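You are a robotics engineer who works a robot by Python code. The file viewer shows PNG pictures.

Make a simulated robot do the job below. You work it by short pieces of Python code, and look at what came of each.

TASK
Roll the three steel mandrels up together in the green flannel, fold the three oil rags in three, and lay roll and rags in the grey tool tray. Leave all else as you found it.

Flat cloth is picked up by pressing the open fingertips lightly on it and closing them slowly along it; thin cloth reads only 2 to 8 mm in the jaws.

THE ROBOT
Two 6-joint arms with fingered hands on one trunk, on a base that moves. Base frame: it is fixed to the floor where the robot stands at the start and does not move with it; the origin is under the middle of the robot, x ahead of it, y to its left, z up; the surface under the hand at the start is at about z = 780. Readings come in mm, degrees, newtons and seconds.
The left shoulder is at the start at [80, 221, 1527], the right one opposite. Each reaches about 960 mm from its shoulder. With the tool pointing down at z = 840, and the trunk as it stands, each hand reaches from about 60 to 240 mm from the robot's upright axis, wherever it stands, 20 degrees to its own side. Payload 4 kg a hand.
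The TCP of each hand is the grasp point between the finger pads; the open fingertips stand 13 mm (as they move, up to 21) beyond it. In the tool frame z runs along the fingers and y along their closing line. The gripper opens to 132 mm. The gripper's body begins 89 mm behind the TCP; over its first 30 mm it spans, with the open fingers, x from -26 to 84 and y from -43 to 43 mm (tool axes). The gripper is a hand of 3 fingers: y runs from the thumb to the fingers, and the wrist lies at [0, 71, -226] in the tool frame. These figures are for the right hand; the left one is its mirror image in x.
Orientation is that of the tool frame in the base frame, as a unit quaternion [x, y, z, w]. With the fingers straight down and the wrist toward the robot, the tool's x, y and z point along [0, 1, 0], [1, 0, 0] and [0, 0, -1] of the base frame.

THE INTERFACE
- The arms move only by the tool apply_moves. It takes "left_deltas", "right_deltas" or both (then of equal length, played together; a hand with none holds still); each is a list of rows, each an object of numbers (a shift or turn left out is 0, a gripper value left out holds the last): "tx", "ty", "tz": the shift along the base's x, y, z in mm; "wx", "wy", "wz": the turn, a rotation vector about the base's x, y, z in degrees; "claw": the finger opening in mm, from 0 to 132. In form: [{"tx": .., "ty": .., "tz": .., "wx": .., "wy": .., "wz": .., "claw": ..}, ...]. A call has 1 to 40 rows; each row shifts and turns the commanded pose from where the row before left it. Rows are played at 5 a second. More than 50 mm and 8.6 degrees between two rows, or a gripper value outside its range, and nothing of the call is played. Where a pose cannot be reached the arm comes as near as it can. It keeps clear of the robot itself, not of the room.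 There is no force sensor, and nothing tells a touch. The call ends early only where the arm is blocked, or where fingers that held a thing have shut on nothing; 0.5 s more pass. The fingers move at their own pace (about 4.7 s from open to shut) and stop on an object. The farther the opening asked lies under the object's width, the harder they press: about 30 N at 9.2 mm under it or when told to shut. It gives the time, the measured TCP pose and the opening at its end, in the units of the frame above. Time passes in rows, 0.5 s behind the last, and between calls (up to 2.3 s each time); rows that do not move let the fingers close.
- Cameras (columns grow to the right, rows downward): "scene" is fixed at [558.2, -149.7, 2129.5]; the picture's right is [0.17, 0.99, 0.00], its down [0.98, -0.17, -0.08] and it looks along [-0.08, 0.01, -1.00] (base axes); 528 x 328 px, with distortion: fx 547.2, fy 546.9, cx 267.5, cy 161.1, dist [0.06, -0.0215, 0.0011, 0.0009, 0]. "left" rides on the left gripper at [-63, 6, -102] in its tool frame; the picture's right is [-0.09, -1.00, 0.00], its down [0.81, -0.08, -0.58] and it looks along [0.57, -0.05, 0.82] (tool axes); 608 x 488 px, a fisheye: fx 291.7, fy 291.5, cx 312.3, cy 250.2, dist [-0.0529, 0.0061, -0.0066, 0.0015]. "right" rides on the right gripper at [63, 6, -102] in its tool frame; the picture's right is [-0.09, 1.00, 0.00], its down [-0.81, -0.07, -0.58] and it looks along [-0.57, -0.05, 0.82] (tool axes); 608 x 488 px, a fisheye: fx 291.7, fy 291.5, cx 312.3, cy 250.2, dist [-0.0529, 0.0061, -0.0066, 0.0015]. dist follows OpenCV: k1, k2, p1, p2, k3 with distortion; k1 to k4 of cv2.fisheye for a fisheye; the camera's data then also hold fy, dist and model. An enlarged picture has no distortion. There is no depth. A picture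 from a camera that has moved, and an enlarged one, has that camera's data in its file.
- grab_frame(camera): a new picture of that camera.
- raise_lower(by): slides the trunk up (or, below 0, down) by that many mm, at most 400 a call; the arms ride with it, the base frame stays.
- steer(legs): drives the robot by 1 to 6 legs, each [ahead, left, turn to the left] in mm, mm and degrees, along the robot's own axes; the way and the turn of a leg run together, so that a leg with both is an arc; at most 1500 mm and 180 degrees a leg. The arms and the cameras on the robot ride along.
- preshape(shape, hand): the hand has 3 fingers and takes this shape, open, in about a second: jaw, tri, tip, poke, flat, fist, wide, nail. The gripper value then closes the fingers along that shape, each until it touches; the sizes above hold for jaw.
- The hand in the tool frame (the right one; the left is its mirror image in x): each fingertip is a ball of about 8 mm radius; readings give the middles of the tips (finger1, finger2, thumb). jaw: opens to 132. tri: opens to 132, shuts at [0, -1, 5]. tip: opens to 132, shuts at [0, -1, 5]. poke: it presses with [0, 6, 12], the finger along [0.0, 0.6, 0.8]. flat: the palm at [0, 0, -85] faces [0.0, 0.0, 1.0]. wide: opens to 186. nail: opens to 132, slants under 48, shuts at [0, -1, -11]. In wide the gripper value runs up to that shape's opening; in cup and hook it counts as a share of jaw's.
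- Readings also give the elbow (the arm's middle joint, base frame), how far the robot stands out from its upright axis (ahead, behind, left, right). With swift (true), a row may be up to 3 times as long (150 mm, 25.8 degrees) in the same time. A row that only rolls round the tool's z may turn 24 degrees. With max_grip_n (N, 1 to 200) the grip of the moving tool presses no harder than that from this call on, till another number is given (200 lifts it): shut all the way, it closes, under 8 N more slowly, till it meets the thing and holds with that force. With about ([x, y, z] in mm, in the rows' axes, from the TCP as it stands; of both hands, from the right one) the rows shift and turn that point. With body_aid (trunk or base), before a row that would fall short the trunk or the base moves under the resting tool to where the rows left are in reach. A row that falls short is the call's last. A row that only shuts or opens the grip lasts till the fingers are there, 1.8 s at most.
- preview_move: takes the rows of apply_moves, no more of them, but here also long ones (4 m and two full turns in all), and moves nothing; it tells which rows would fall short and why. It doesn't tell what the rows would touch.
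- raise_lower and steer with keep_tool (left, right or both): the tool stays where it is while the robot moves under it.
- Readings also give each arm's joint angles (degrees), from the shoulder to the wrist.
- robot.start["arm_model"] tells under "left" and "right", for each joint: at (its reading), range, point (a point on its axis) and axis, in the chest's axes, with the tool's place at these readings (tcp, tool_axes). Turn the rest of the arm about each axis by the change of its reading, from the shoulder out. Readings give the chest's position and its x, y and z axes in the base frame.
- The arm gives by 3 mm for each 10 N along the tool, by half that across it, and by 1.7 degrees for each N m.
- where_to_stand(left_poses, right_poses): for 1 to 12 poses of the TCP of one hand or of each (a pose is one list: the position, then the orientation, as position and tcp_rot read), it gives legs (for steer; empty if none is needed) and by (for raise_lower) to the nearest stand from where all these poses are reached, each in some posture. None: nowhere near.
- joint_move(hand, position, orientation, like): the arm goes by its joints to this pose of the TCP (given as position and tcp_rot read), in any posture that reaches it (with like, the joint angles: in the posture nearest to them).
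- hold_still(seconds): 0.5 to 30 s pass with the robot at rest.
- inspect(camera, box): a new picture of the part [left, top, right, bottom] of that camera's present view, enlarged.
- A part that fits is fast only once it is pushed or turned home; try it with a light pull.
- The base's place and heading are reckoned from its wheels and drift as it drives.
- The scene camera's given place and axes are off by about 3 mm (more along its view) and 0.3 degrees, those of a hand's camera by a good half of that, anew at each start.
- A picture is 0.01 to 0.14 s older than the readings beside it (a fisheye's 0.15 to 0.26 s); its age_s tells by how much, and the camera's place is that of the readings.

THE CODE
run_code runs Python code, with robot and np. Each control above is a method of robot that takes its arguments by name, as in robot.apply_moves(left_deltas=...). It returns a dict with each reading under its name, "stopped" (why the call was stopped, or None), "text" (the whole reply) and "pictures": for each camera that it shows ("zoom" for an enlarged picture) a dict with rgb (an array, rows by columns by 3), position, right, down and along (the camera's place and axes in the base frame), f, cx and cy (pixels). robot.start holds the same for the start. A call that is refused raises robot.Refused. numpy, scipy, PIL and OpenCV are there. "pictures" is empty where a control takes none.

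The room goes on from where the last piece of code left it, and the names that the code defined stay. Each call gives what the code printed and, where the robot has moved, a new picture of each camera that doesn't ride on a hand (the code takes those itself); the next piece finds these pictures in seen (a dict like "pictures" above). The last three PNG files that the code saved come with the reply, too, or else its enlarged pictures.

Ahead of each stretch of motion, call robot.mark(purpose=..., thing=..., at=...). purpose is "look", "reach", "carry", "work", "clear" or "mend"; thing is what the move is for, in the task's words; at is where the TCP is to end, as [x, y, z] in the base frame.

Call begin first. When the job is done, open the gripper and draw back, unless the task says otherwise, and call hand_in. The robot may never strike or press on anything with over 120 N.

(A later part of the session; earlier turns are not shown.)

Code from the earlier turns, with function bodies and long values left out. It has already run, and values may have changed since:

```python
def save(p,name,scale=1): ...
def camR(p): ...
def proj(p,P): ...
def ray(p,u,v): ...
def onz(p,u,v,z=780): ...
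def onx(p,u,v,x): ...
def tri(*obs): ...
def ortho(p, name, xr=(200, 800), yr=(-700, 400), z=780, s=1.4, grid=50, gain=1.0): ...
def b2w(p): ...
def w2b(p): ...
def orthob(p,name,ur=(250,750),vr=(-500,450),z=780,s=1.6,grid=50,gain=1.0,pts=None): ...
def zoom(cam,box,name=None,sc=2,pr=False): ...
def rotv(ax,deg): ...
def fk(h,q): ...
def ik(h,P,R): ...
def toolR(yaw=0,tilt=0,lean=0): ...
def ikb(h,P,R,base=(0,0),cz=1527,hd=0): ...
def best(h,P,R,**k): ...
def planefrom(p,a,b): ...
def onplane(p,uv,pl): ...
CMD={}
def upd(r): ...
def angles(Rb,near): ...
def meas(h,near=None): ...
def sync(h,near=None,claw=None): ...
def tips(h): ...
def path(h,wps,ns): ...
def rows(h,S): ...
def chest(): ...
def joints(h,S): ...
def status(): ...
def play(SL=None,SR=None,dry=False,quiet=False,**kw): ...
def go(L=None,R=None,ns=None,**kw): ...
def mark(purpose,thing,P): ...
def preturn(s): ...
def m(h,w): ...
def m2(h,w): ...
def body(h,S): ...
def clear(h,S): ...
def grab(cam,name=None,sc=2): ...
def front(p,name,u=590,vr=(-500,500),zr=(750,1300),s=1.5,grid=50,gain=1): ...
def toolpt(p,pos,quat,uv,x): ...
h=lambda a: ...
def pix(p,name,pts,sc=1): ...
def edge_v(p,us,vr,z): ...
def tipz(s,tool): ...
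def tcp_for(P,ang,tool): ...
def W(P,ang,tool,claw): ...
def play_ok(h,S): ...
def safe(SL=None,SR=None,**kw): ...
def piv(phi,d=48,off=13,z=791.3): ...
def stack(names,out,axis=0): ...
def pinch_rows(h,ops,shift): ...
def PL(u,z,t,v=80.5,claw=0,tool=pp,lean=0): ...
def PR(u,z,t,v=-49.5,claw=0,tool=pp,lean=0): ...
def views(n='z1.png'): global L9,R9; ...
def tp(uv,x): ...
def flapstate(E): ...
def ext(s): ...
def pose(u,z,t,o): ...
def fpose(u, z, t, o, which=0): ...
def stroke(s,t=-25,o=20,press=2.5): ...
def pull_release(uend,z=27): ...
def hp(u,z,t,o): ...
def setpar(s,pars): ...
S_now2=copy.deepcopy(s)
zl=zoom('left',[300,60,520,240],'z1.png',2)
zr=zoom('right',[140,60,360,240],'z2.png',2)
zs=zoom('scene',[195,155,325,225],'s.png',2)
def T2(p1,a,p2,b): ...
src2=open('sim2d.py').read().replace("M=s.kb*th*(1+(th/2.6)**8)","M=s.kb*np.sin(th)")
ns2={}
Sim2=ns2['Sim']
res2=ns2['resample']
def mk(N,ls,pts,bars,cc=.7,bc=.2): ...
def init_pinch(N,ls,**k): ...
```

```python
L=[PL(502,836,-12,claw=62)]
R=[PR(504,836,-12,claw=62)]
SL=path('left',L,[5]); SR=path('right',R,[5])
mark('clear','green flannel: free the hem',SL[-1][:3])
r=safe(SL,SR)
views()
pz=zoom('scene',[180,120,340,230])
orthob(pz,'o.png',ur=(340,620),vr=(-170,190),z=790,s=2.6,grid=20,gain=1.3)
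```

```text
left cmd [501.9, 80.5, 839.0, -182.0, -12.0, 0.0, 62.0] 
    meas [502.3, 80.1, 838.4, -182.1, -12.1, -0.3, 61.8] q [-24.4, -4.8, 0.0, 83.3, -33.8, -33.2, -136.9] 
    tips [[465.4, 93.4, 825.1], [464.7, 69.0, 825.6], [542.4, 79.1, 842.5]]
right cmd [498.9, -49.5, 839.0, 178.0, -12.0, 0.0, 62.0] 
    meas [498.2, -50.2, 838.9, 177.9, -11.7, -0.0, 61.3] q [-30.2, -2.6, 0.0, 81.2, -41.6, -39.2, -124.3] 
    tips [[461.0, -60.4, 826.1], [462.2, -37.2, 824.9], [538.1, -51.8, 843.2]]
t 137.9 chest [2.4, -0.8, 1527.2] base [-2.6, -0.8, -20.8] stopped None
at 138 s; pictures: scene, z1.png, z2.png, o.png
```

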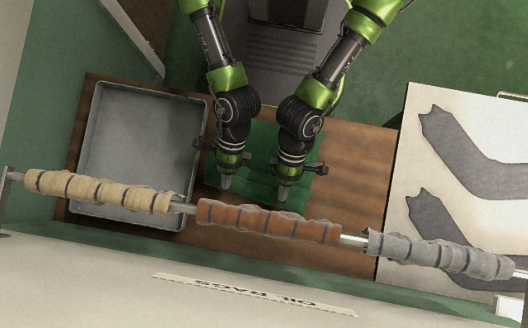

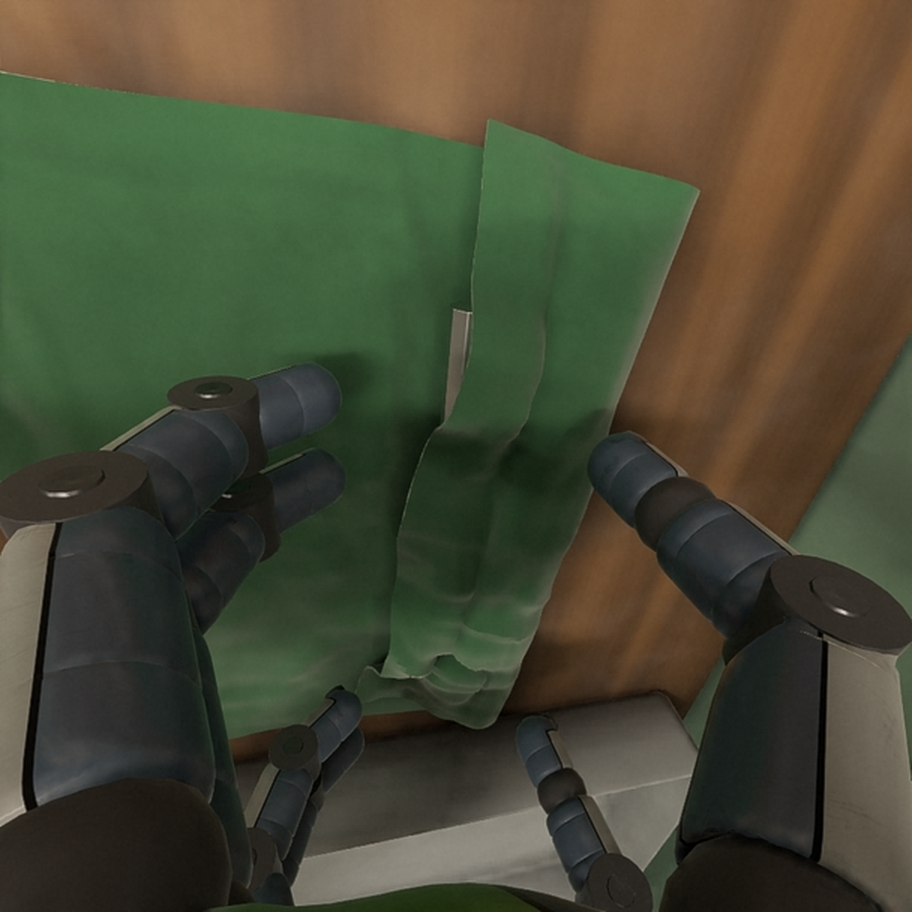

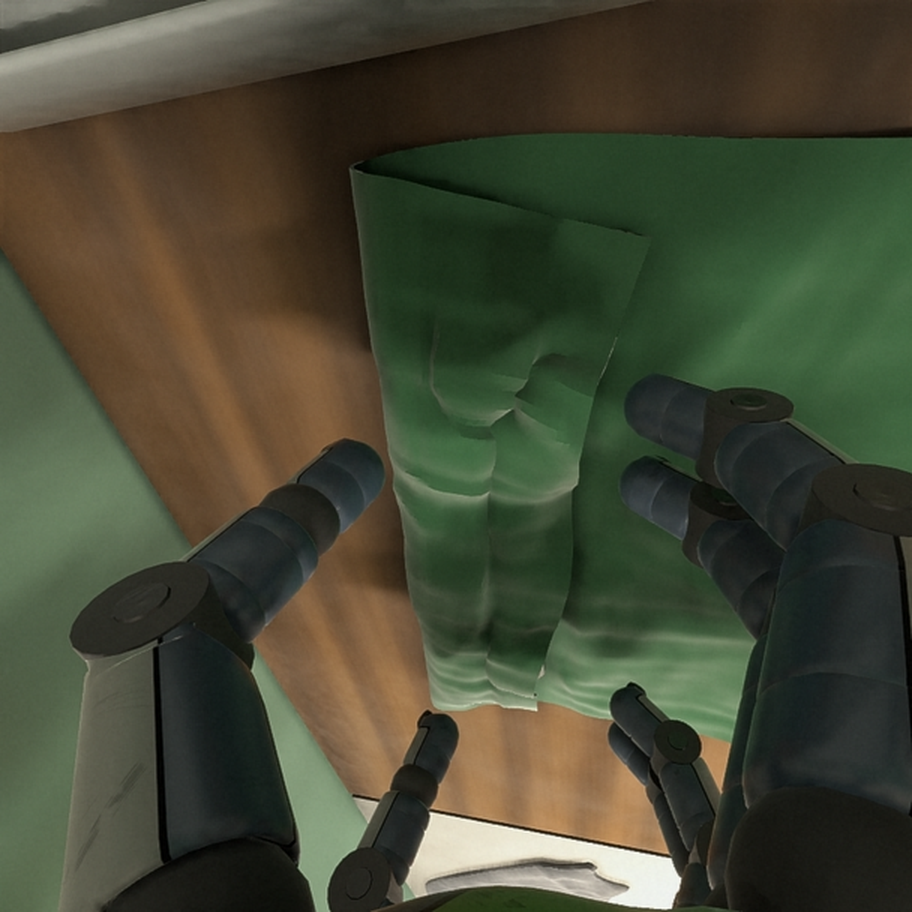

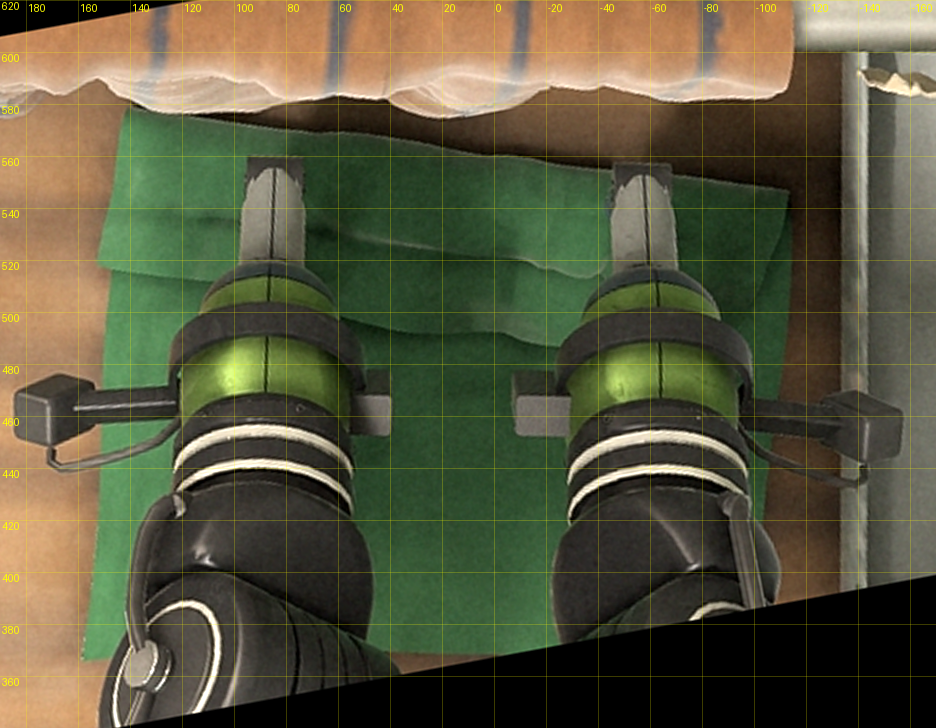

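```python
pl=grab('left'); pr=grab('right')
orthob(pl,'ol.png',ur=(440,610),vr=(-130,170),z=795,s=3.6,grid=20,gain=1.4)
orthob(pr,'or.png',ur=(440,610),vr=(-130,170),z=795,s=3.6,grid=20,gain=1.8)
stack(['ol.png','or.png'],'o.png',0)
zs=zoom('scene',[195,150,325,225],'s.png',2)
```

```text
at 138 s; pictures: or.png, o.png, s.png
```

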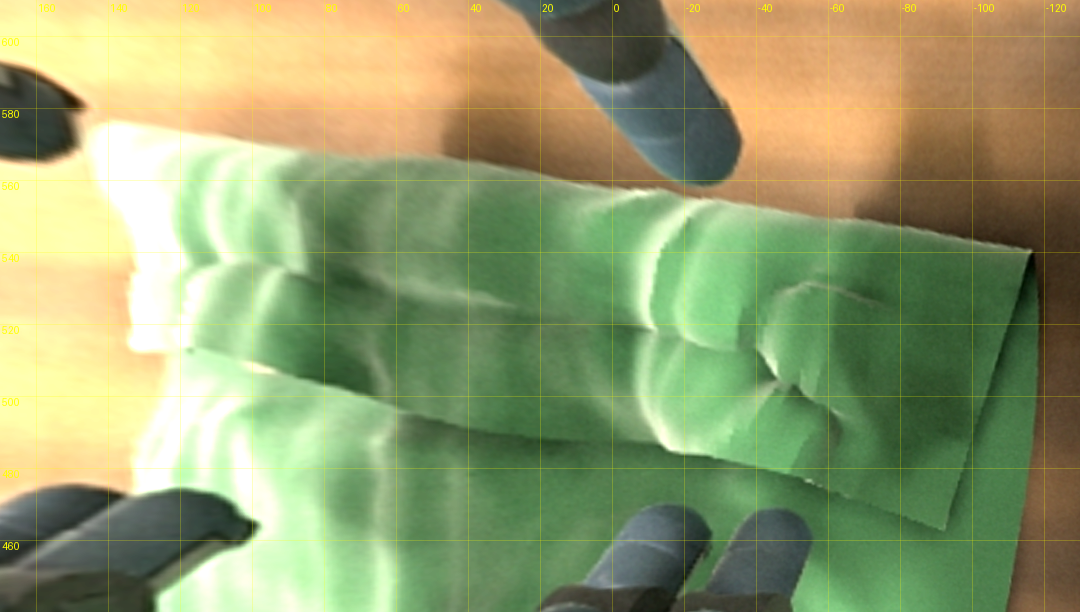

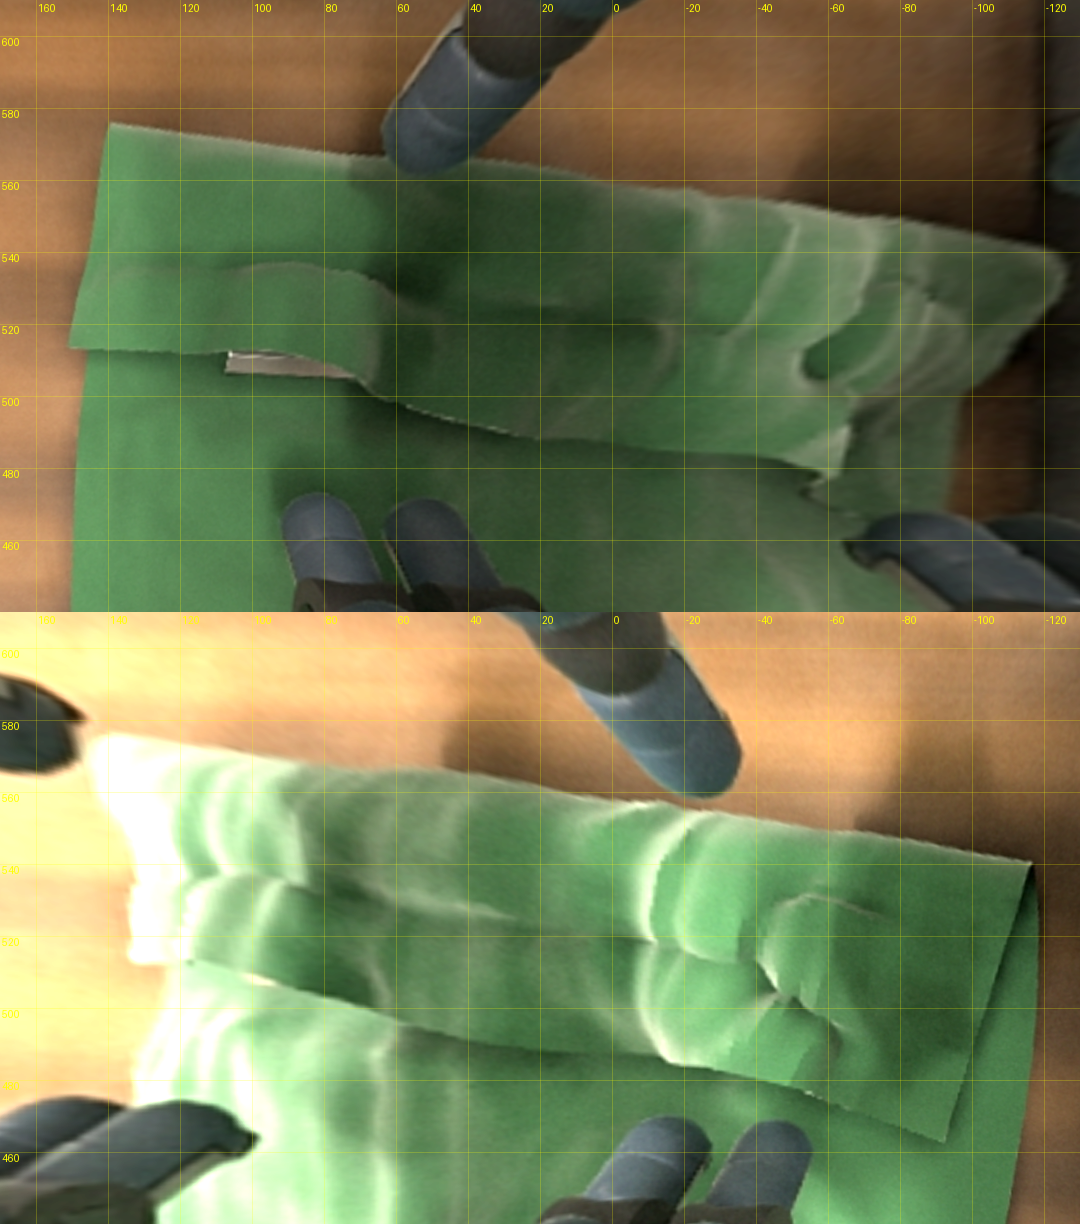

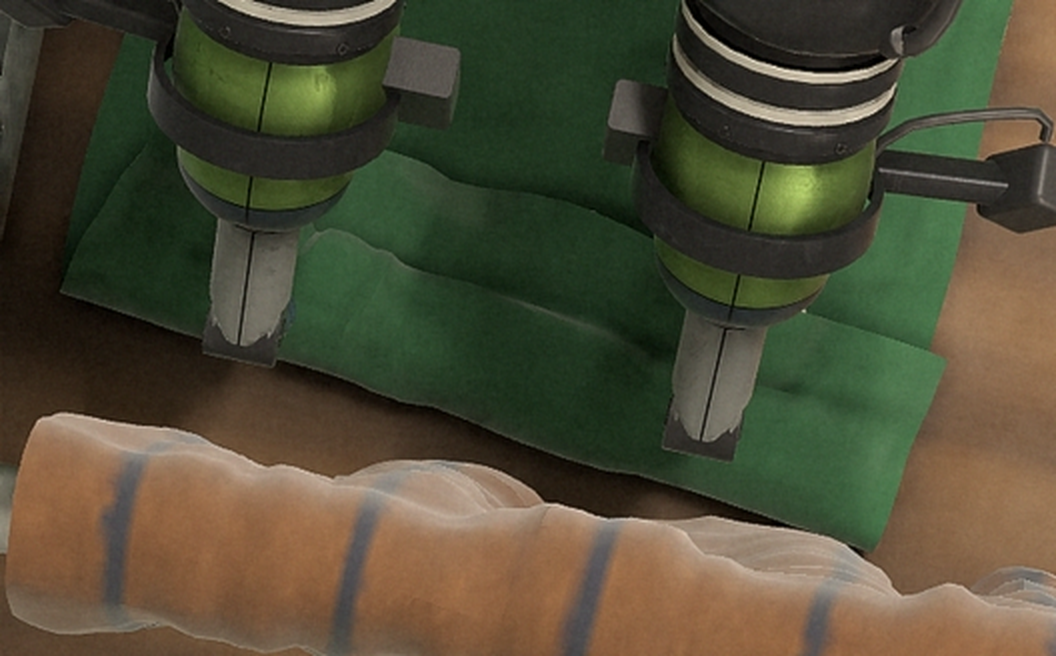

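```python
ang=(178,-12,0); tp=(0,39,5)
R=[W((490,-52,818),ang,tp,62),W((503,-53,802.5),ang,tp,62),W((530,-59,802.3),ang,tp,62),W((531,-59,824),ang,tp,62)]
SR=path('right',R,[3,3,6,3])
print(np.round(SR[[0,-1]],1)); clear('right',SR)
mark('work','green flannel: square the flap over the mandrels',SR[-1][:3])
r=safe(None,SR)
pl=grab('left'); pr=grab('right')
orthob(pl,'ol.png',ur=(440,610),vr=(-130,170),z=795,s=3.6,grid=20,gain=1.4)
orthob(pr,'or.png',ur=(440,610),vr=(-130,170),z=795,s=3.6,grid=20,gain=1.5)
stack(['ol.png','or.png'],'o.png',0)
views()
```

```text
[[504.9 -50.4 837.7 178.  -12.    0.   62. ]
 [568.1 -60.3 837.  178.  -12.    0.   62. ]]
right elbow min [ 104. -207. 1151.] max [ 164. -184. 1162.] | wrist min [ 389.  -57. 1021.] max [ 452.  -47. 1044.]
left cmd [501.9, 80.5, 839.0, -182.0, -12.0, 0.0, 62.0] 
    meas [502.1, 80.0, 838.4, -182.1, -12.1, -0.3, 61.8] q [-24.4, -4.9, 0.0, 83.4, -33.9, -33.2, -136.8] 
    tips [[465.2, 93.3, 825.1], [464.5, 68.9, 825.6], [542.2, 79.0, 842.5]]
right cmd [568.1, -60.3, 837.0, 178.0, -12.0, 0.0, 62.0] 
    meas [567.4, -60.8, 837.0, 177.9, -11.7, -0.0, 61.3] q [-24.0, 6.6, 0.0, 70.2, -38.2, -34.0, -130.2] 
    tips [[530.1, -71.1, 824.2], [531.3, -47.6, 822.5], [607.2, -62.5, 841.3]]
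t 141.3 chest [2.6, -0.8, 1527.2] base [-2.6, -0.8, -20.8] stopped None
at 141 s; pictures: scene, o.png, z1.png, z2.png
```

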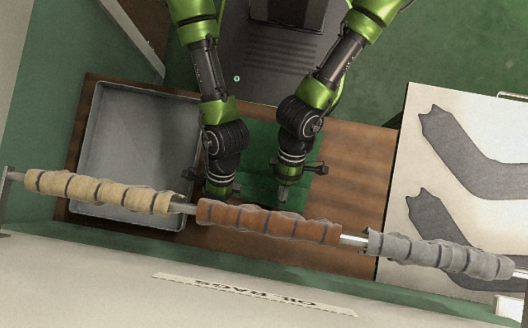

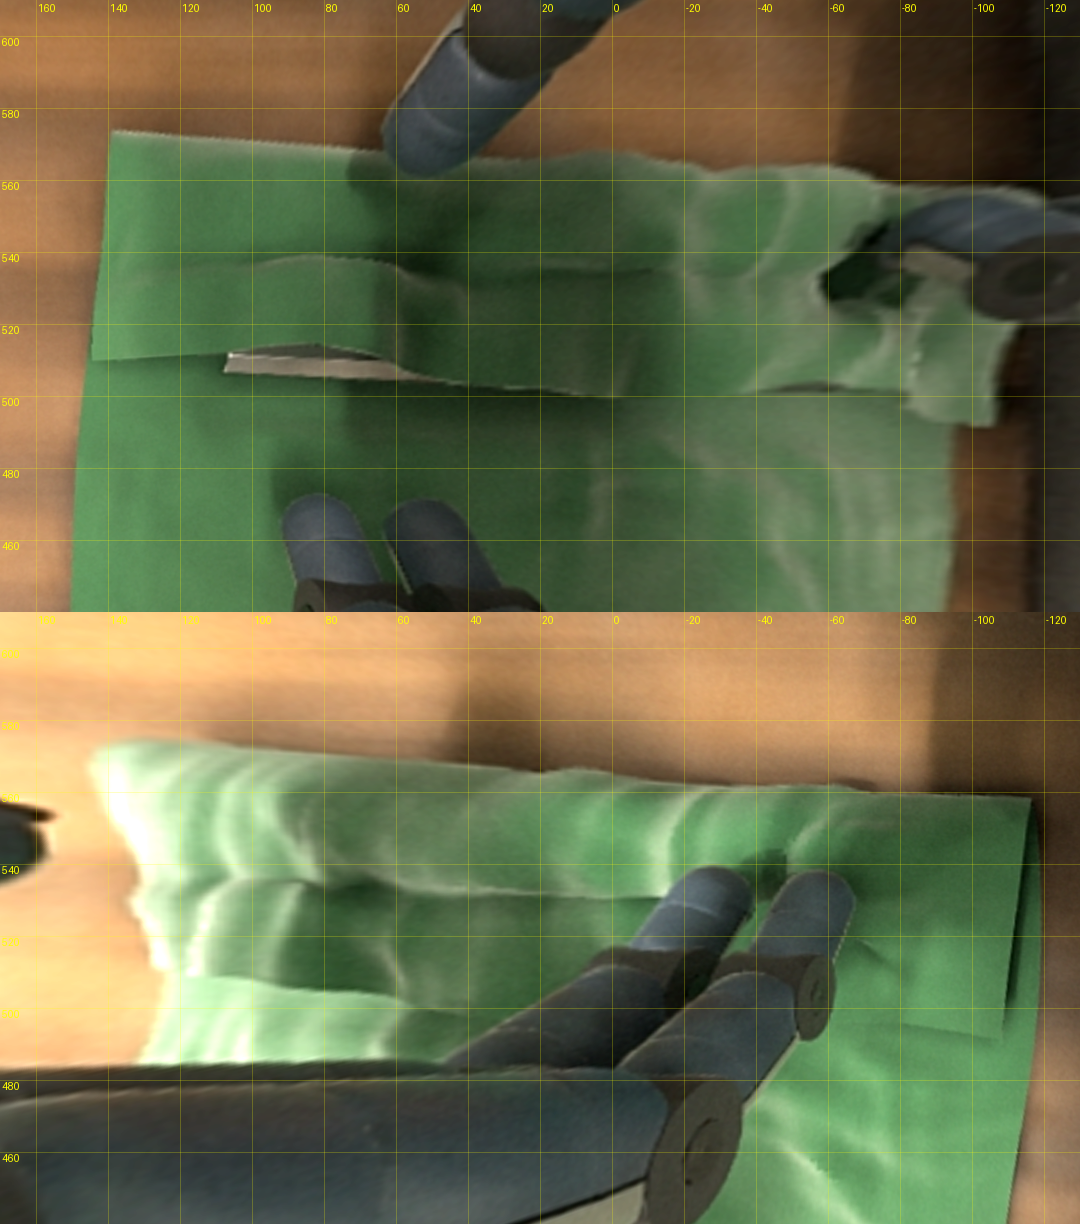

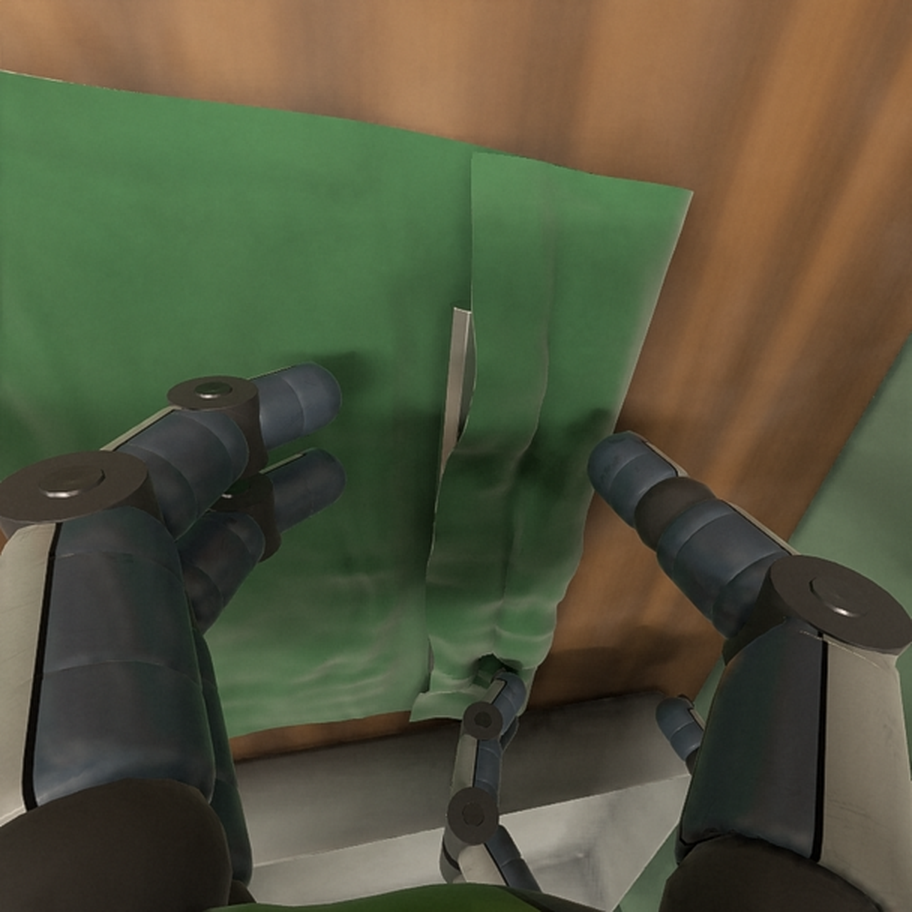

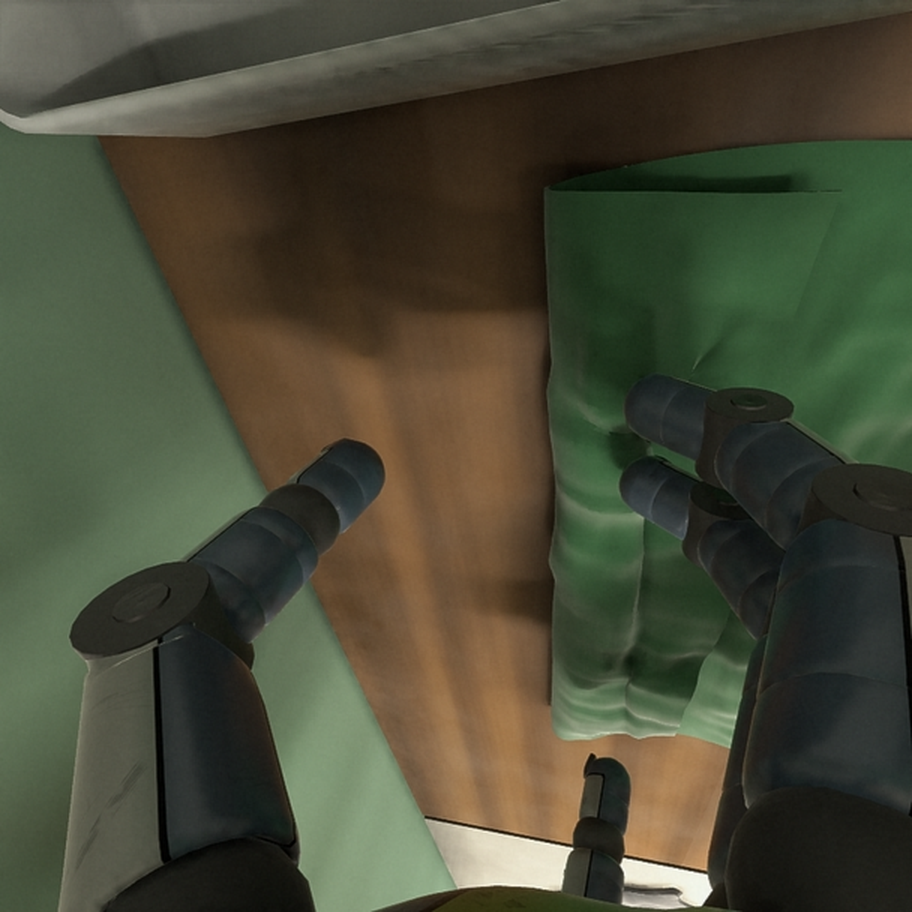

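```python
print(np.round(pinch_rows('left',[31,27,23],0.8),1), np.round(CMD['left'],1))
L=[np.array([450,90,835,-182,-7,0,48.]),np.array([400,97,812,-182,-1,0,35.])]
R=[np.array([480,-52,835,178,-7,0,48.]),np.array([395,-42,812,178,-1,0,35.])]
SL=path('left',L,[4,5]); SR=path('right',R,[4,5])
print(joints('left',SL)); print(joints('right',SR))
```

```text
[[ 489.5   80.9  839.  -182.   -12.     0.    31. ]
 [ 487.9   81.   839.  -182.   -12.     0.    27. ]
 [ 486.3   81.   839.  -182.   -12.     0.    23. ]] [ 501.9   80.5  839.  -182.   -12.     0.    62. ]
[(array([ -24.04023875,   -5.40328356,   84.03371017,  -32.15146915,
        -33.57007955, -138.14061397]), 33.85938603307716, np.float64(1.7485308529666312)), (array([ -24.31378828,   -6.94750222,   85.8660368 ,  -30.6486388 ,
        -34.95979624, -139.29437188]), 32.7056281231491, np.float64(1.832326624475968)), (array([ -24.66322269,   -8.72784346,   87.879293  ,  -29.02396647,
        -36.5884232 , -140.45261066]), 31.547389340854295, np.float64(2.0132562027856125)), (array([ -24.98341474,  -10.13842552,   89.36741576,  -27.74642391,
        -37.94700955, -141.27644895]), 30.723551052143137, np.float64(1.488122759735404)), (array([ -25.27614553,  -11.15496814,   90.09471834,  -26.77034248,
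        -38.92412469, -141.75649016]), 30.243509838912303, np.float64(1.0165426240370543)), (array([ -25.59495762,  -12.07055732,   90.31589763,  -25.88070863,
        -39.68853765, -142.02355724]), 29.976442756366623, np.float64(0.9155891745051541)), (array([ -25.89080077,  -12.79635831,   90.19637784,  -25.14669172,
        -40.21951799, -142.13691989]), 29.86308011279897, np.float64(0.7340169049678025)), (array([ -26.10971326,  -13.26659012,   89.94758516,  -24.64340925,
        -40.52263055, -142.16149   ]), 29.83851000459714, np.float64(0.5032824715858624)), (array([ -26.19507555,  -13.43360955,   89.8112846 ,  -24.45539292,
        -40.61925343, -142.1581026 ]), 29.841897401339452, np.float64(0.18801632944428093))]
[(array([ -24.4123537 ,    5.72937868,   71.24916225,  -37.70472602,
        -34.57470109, -130.40507633]), 41.5949236724216, np.float64(1.0491622496972184)), (array([ -25.88602142,    2.86193521,   75.08202054,  -36.43538765,
        -37.0813466 , -130.84345745]), 41.15654255272398, np.float64(3.8328582951300803)), (array([ -27.82064717,   -0.35994758,   79.1791183 ,  -35.33282944,
        -39.97364249, -130.76418919]), 41.23581081361539, np.float64(4.097097751201744)), (array([ -29.6125529 ,   -2.8923672 ,   82.23002869,  -34.60338424,
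        -42.36203176, -130.30408979]), 41.695910209908334, np.float64(3.0509103952546752)), (array([ -31.26708338,   -4.79742535,   84.10025717,  -34.16575202,
        -44.15401528, -129.46640931]), 42.53359069141766, np.float64(1.9050581506351203)), (array([ -33.15694213,   -6.57607011,   85.30498062,  -33.91671333,
        -45.70966252, -128.07497207]), 43.92502792665789, np.float64(1.8898587480795719)), (array([ -34.9898847 ,   -8.01709475,   85.92316571,  -33.77577737,
        -46.92335796, -126.50630742]), 45.49369257587864, np.float64(1.8329425664289474)), (array([ -36.39482501,   -8.96567075,   86.12848247,  -33.69641045,
        -47.7086665 , -125.21237988]), 46.78762011506029, np.float64(1.4049403141940005)), (array([ -36.95409473,   -9.30752312,   86.14869837,  -33.66915072,
        -47.98816616, -124.67781386]), 47.32218613685825, np.float64(0.5592697165814258))]
at 141 s; pictures: none, as the robot has not moved
```

```python
mark('reach','green flannel: near hem',[400,97,793])
r=safe(SL,SR)
pl=grab('left'); pr=grab('right')
orthob(pl,'ol.png',ur=(330,520),vr=(-130,180),z=783,s=3.4,grid=20,gain=1.4)
orthob(pr,'or.png',ur=(330,520),vr=(-130,180),z=783,s=3.4,grid=20,gain=1.5)
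stack(['ol.png','or.png'],'o.png',0)
pz=zoom('scene',[180,100,340,230])
orthob(pz,'s.png',ur=(330,620),vr=(-170,190),z=790,s=2.6,grid=20,gain=1.3)
```

```text
left cmd [400.0, 97.0, 812.0, -182.0, -1.0, 0.0, 35.0] 
    meas [400.2, 96.7, 811.9, -182.0, -1.1, -0.2, 35.9] q [-26.5, -13.5, 0.0, 89.9, -25.0, -40.7, -141.7] 
    tips [[376.0, 109.6, 807.0], [374.4, 85.8, 806.5], [426.8, 96.1, 808.8]]
right cmd [395.0, -42.0, 812.0, 178.0, -1.0, 0.0, 35.0] 
    meas [394.6, -42.4, 812.3, 177.8, -0.9, 0.1, 33.5] q [-37.2, -9.4, 0.0, 86.4, -33.8, -48.5, -124.3] 
    tips [[369.4, -53.7, 806.5], [370.1, -29.6, 806.3], [419.3, -43.0, 808.8]]
t 143.6 chest [1.5, -0.4, 1527.2] base [-2.6, -0.8, -20.8] stopped None
at 144 s; pictures: scene, or.png, o.png, s.png
```

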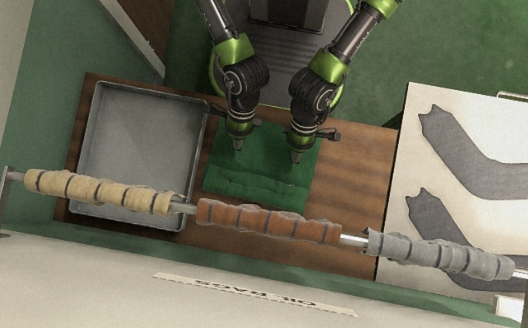

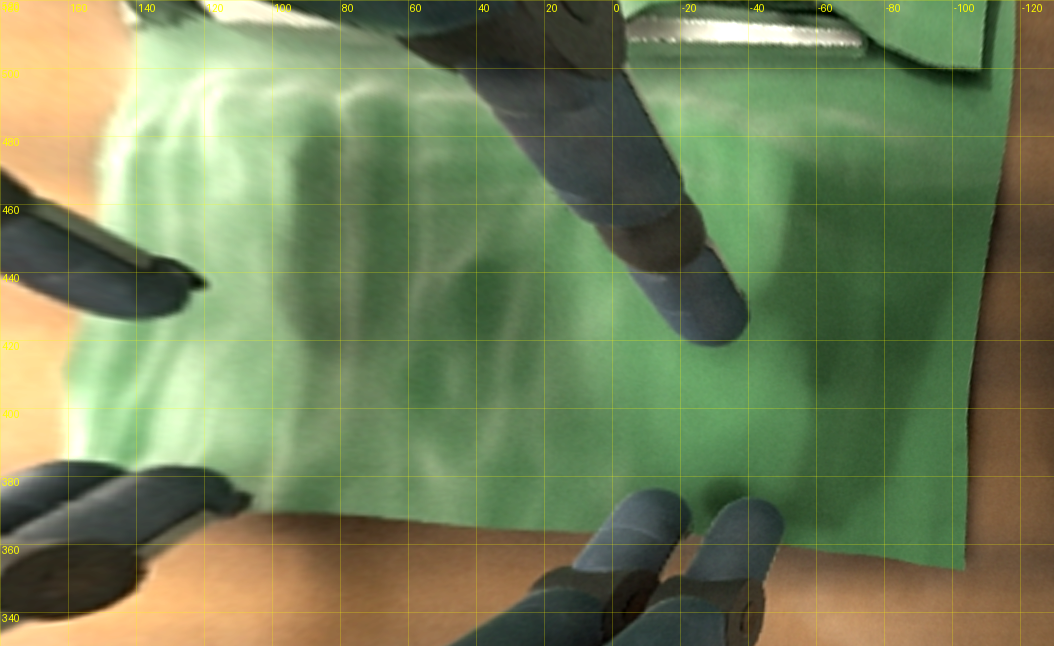

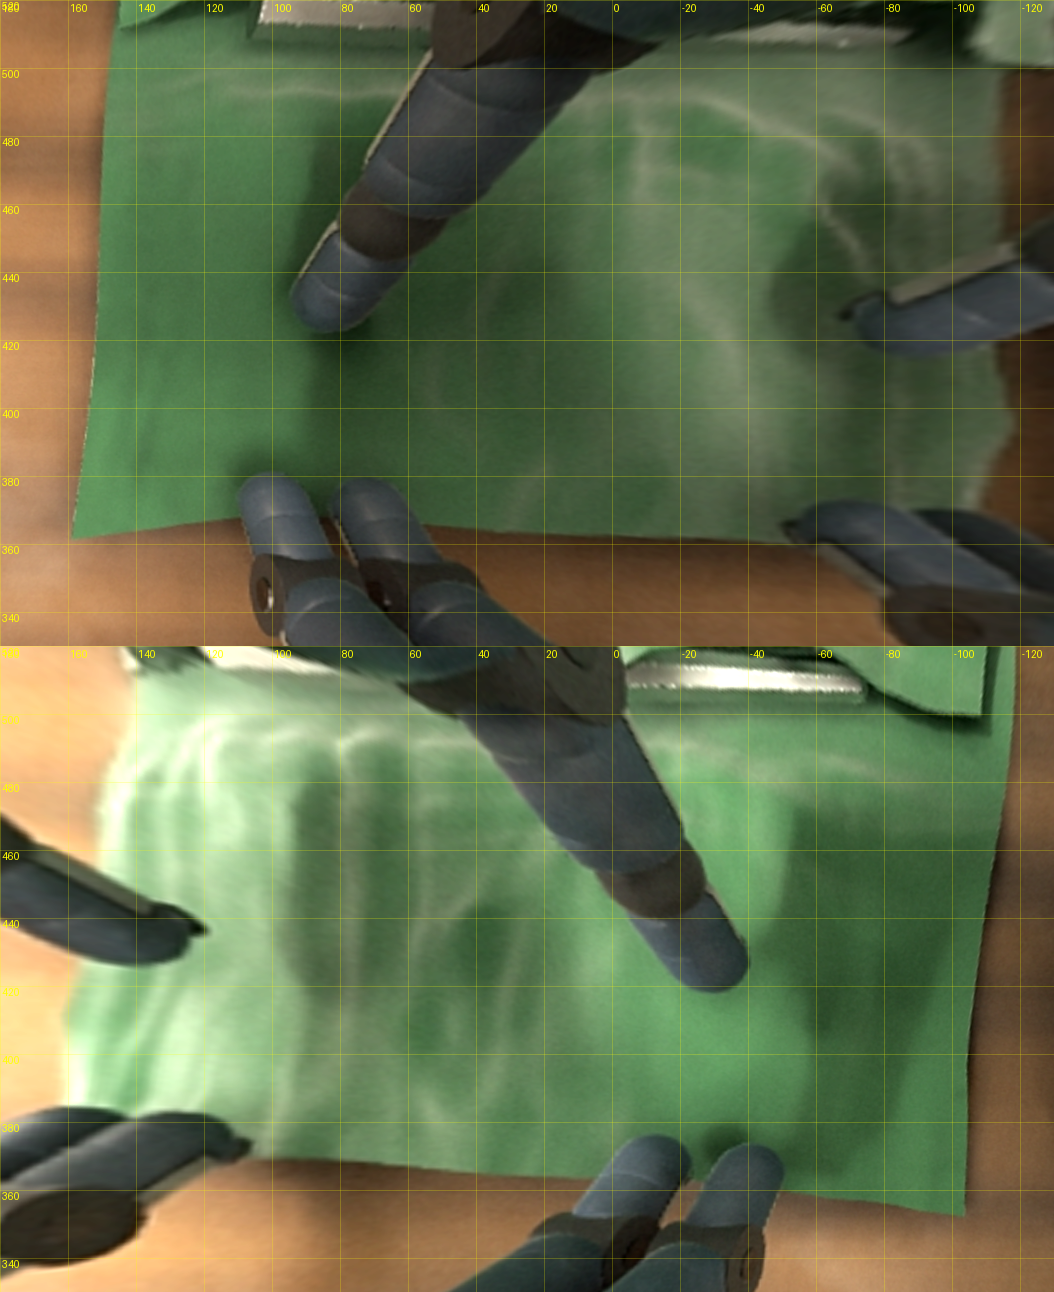

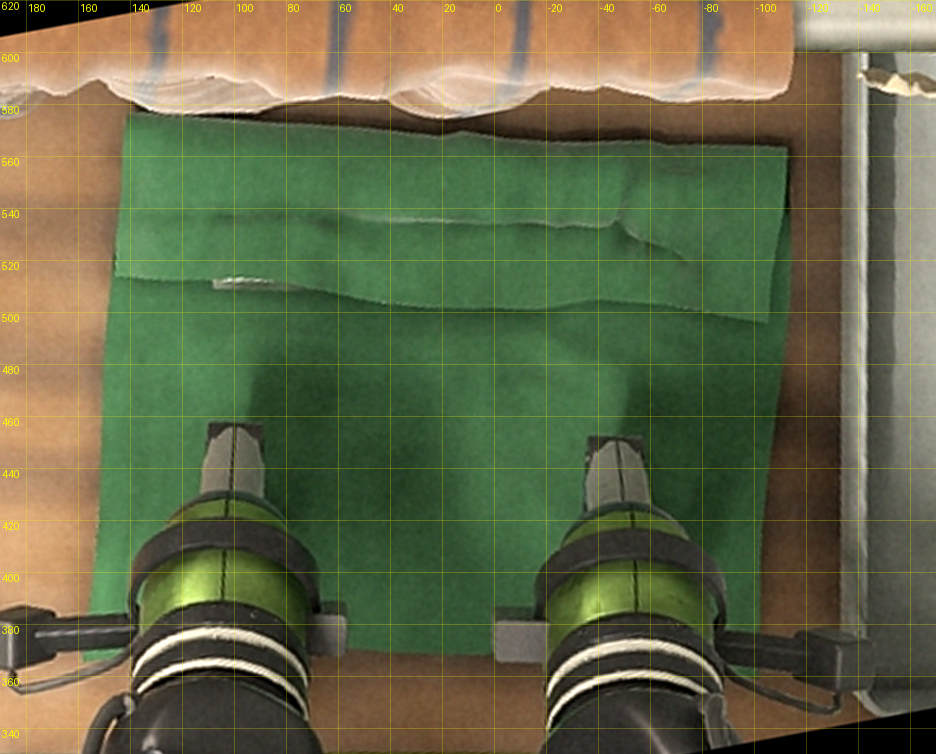

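```python
def pinch_seq(S0,ops,shift):
    # rows that close the hand from state S0, moving the TCP so that one side keeps still
    S0=np.array(S0,float); Rm=toolR(*S0[3:6]); out=[]
    y=np.array([np.cos(np.radians(S0[3])),np.sin(np.radians(S0[3])),0])
    for o in ops:
        s=S0.copy(); s[:3]+=y*shift*(S0[6]-max(o,4))/2; s[6]=o; out.append(s)
    return np.array(out)
L0=np.array([402,97,793.2,-182,-1,0,35.]); R0=np.array([394.5,-42,793.0,178,-1,0,35.])
ops=[31,27,23,19,15,12,0,0,0]
SL=np.vstack([path('left',[L0],[4]),pinch_seq(L0,ops,-0.8)]); SR=np.vstack([path('right',[R0],[4]),pinch_seq(R0,ops,-0.8)])
print(np.round(SL[-1],1),np.round(SR[-1],1))
r=safe(SL,SR,max_grip_n=15)
views()
```

```text
[ 414.4   96.6  793.2 -182.    -1.     0.     0. ] [406.9 -42.4 793.  178.   -1.    0.    0. ]
left cmd [414.4, 96.6, 793.2, -182.0, -1.0, 0.0, 0.0] 
    meas [415.3, 95.9, 795.3, -182.0, -1.2, -0.2, 0.0] q [-25.2, -10.5, 0.0, 84.3, -25.2, -37.7, -141.7] 
    tips [[410.6, 108.6, 789.7], [408.9, 84.7, 789.8], [419.8, 96.7, 791.1]]
right cmd [406.9, -42.4, 793.0, 178.0, -1.0, 0.0, 0.0] 
    meas [406.2, -42.7, 793.4, 177.8, -0.9, 0.1, 4.3] q [-35.9, -6.9, 0.0, 80.6, -34.8, -45.0, -123.3] 
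    tips [[397.2, -55.1, 790.2], [400.8, -30.4, 789.9], [409.3, -42.8, 792.5]]
t 147.5 chest [1.0, -0.3, 1527.2] base [-2.6, -0.8, -20.8] stopped None
at 148 s; pictures: scene, z1.png, z2.png
```

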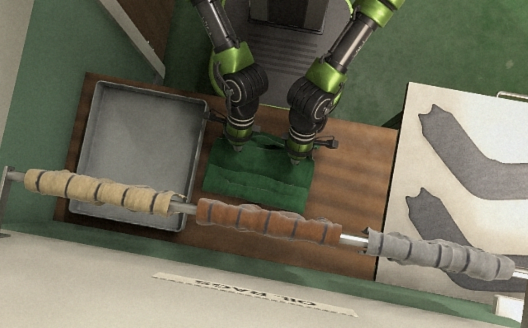

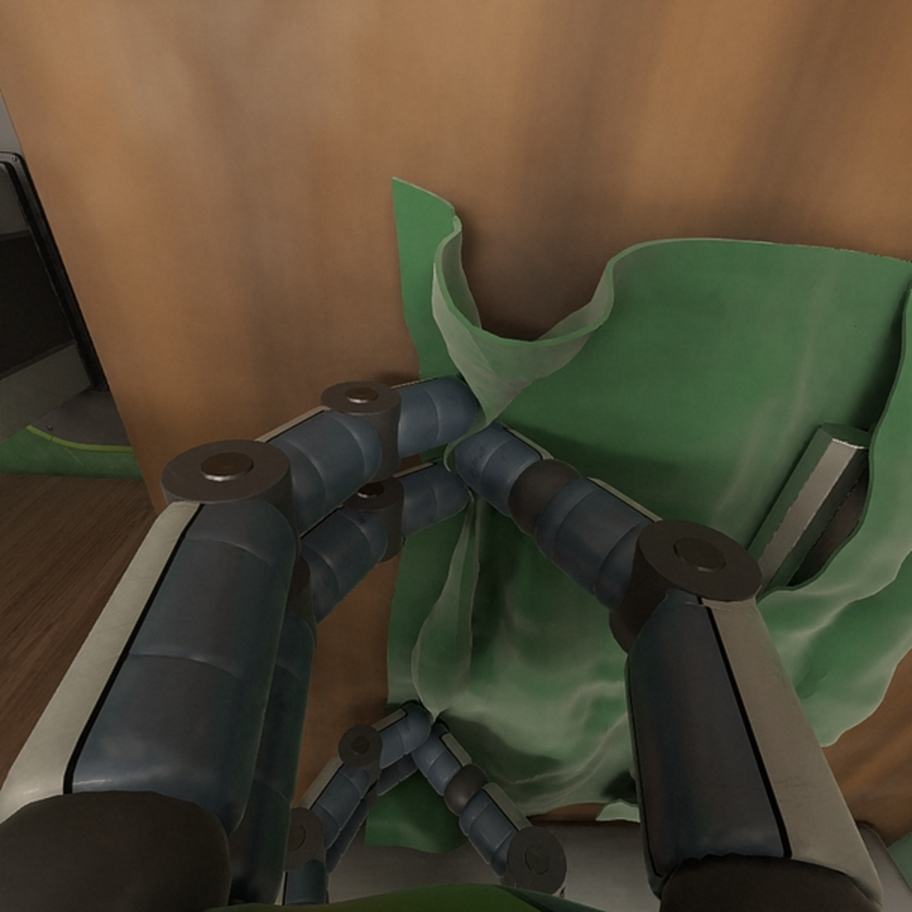

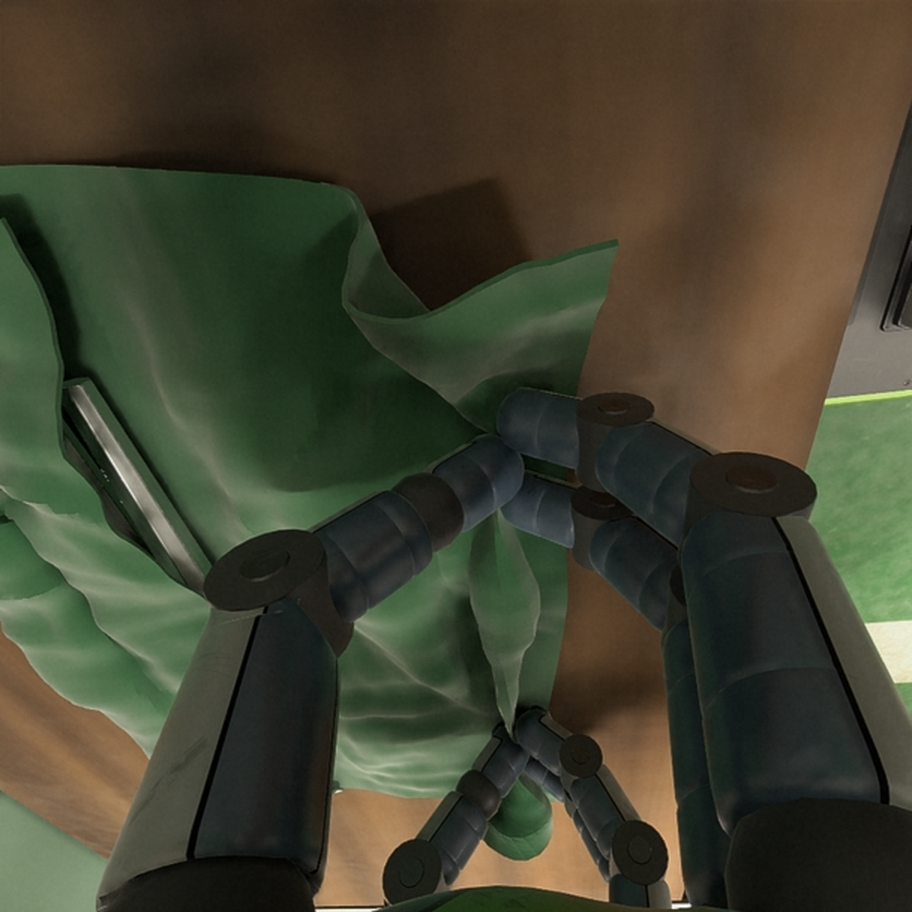

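```python
def PL2(u,z,t,claw=0): return PL(u,z,t,v=95,claw=claw)
def PR2(u,z,t,claw=0): return PR(u,z,t,v=-44,claw=claw)
pts=[(426,819,-3),(456,853,-6),(506,869,-9),(548,859,-12),(570,840,-14)]
L=[PL(u,z,t,v=96.6-(u-415)*0.045) for u,z,t in pts]; R=[PR(u,z,t,v=-42.4-(u-415)*0.045) for u,z,t in pts]
ns=[4,3,3,3,3]
SL=path('left',L,ns); SR=path('right',R,ns)
mark('work','green flannel: wrap the near part over the mandrels',SL[-1][:3])
r=safe(SL,SR)
views()
pz=zoom('scene',[180,120,340,230])
orthob(pz,'s.png',ur=(400,620),vr=(-170,190),z=790,s=2.6,grid=20,gain=1.3)
```

```text
left cmd [569.8, 89.6, 843.0, -182.0, -14.0, 0.0, 0.0] 
    meas [570.2, 88.8, 842.7, -182.1, -14.2, -0.2, 0.0] q [-19.3, 3.4, 0.0, 74.3, -31.1, -28.2, -141.8] 
    tips [[566.9, 101.5, 836.1], [565.2, 77.6, 836.0], [575.6, 89.6, 839.6]]
right cmd [564.8, -49.4, 843.0, 178.0, -14.0, 0.0, 0.0] 
    meas [564.7, -48.9, 842.1, 177.9, -13.7, -0.2, 1.9] q [-26.0, 5.9, 0.0, 71.3, -42.1, -34.3, -125.7] 
    tips [[557.8, -61.8, 836.2], [561.0, -36.4, 837.2], [567.9, -49.1, 842.0]]
t 151.3 chest [2.8, -0.9, 1527.2] base [-2.6, -0.8, -20.8] stopped None
at 151 s; pictures: scene, z1.png, z2.png, s.png
```

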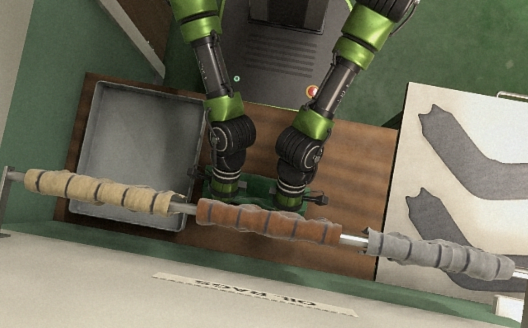

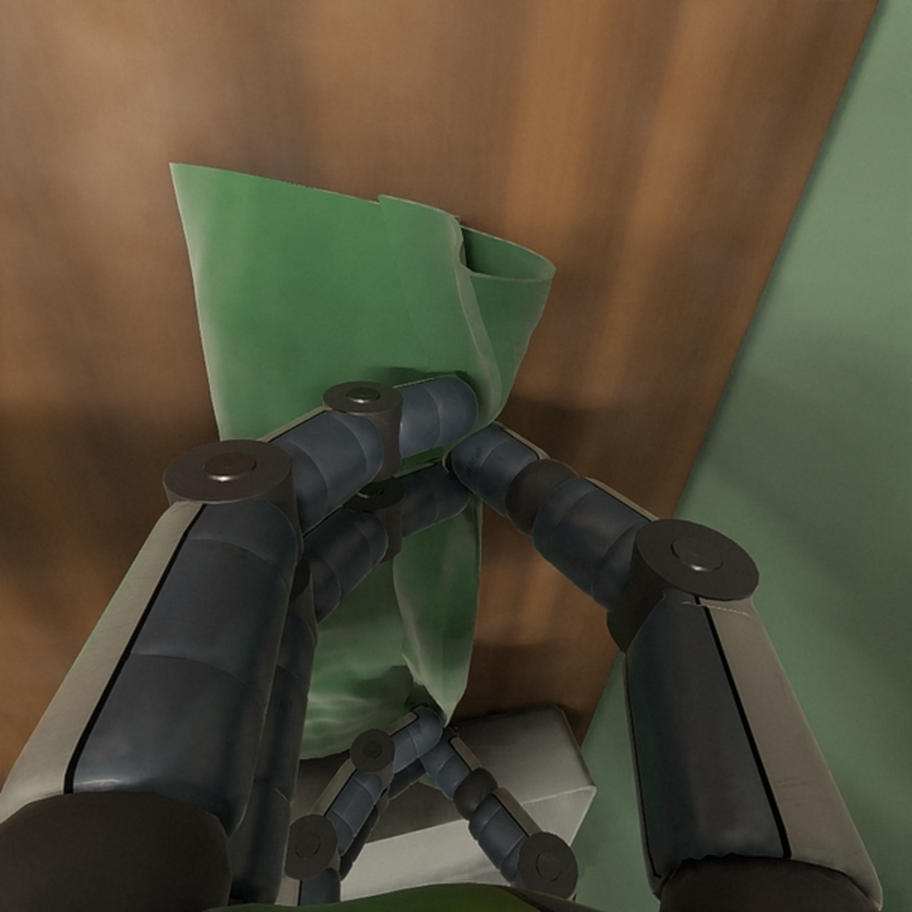

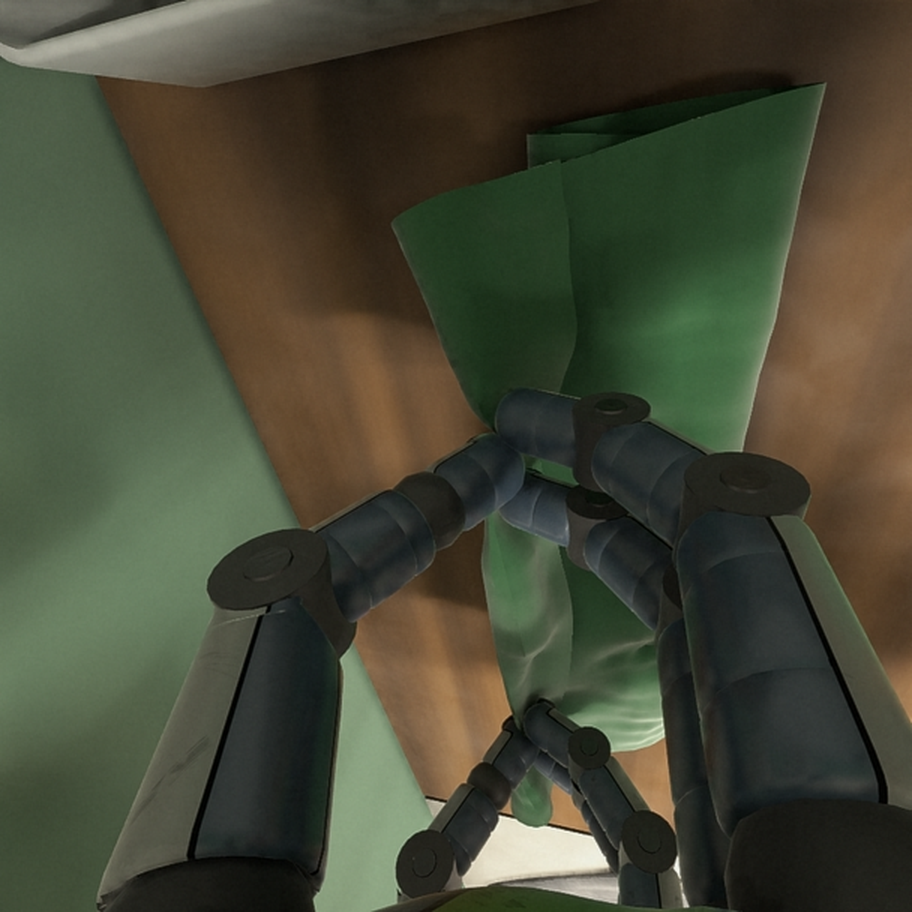

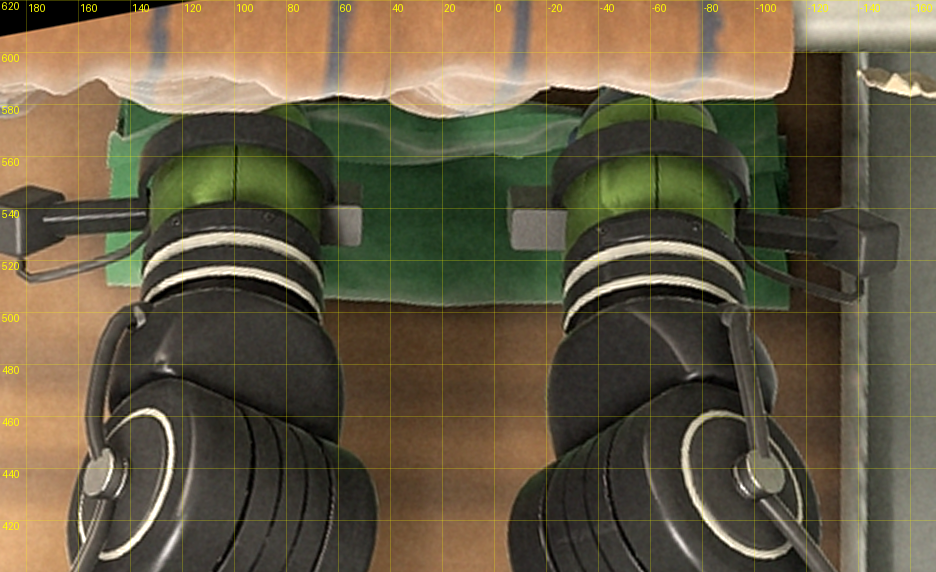

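```python
pts=[(608,836,-19)]
L=[PL(u,z,t,v=89) for u,z,t in pts]; R=[PR(u,z,t,v=-50) for u,z,t in pts]
SL=path('left',L,[7]); SR=path('right',R,[7])
mark('work','green flannel: draw the wrap snug',SL[-1][:3])
r=safe(SL,SR)
def sideviews(ur=(480,690),z=790):
    pl=grab('left'); pr=grab('right')
    orthob(pl,'ol.png',ur=ur,vr=(20,180),z=z,s=3.6,grid=20,gain=1.3)
    orthob(pr,'or.png',ur=ur,vr=(-140,20),z=z,s=3.6,grid=20,gain=1.6)
    stack(['ol.png','or.png'],'o.png',1)
    return pl,pr
pl,pr=sideviews()
views()
```

```text
left cmd [607.5, 89.0, 839.0, -182.0, -19.0, 0.0, 0.0] 
    meas [607.9, 88.1, 838.5, -182.3, -18.9, -0.1, 0.0] q [-18.3, 7.7, 0.0, 66.3, -41.9, -21.0, -131.7] 
    tips [[605.2, 100.8, 831.6], [603.4, 76.9, 831.5], [613.5, 88.9, 835.9]]
right cmd [602.5, -50.0, 839.0, 178.0, -19.0, 0.0, 0.0] 
    meas [602.1, -50.6, 838.3, 178.0, -18.8, 0.0, 1.1] q [-24.8, 9.9, 0.0, 63.4, -54.8, -28.2, -114.2] 
    tips [[595.8, -63.5, 831.9], [598.8, -38.1, 833.0], [605.3, -50.7, 838.4]]
t 153.4 chest [3.1, -1.0, 1527.2] base [-2.6, -0.8, -20.8] stopped None
at 153 s; pictures: scene, o.png, z1.png, z2.png
```

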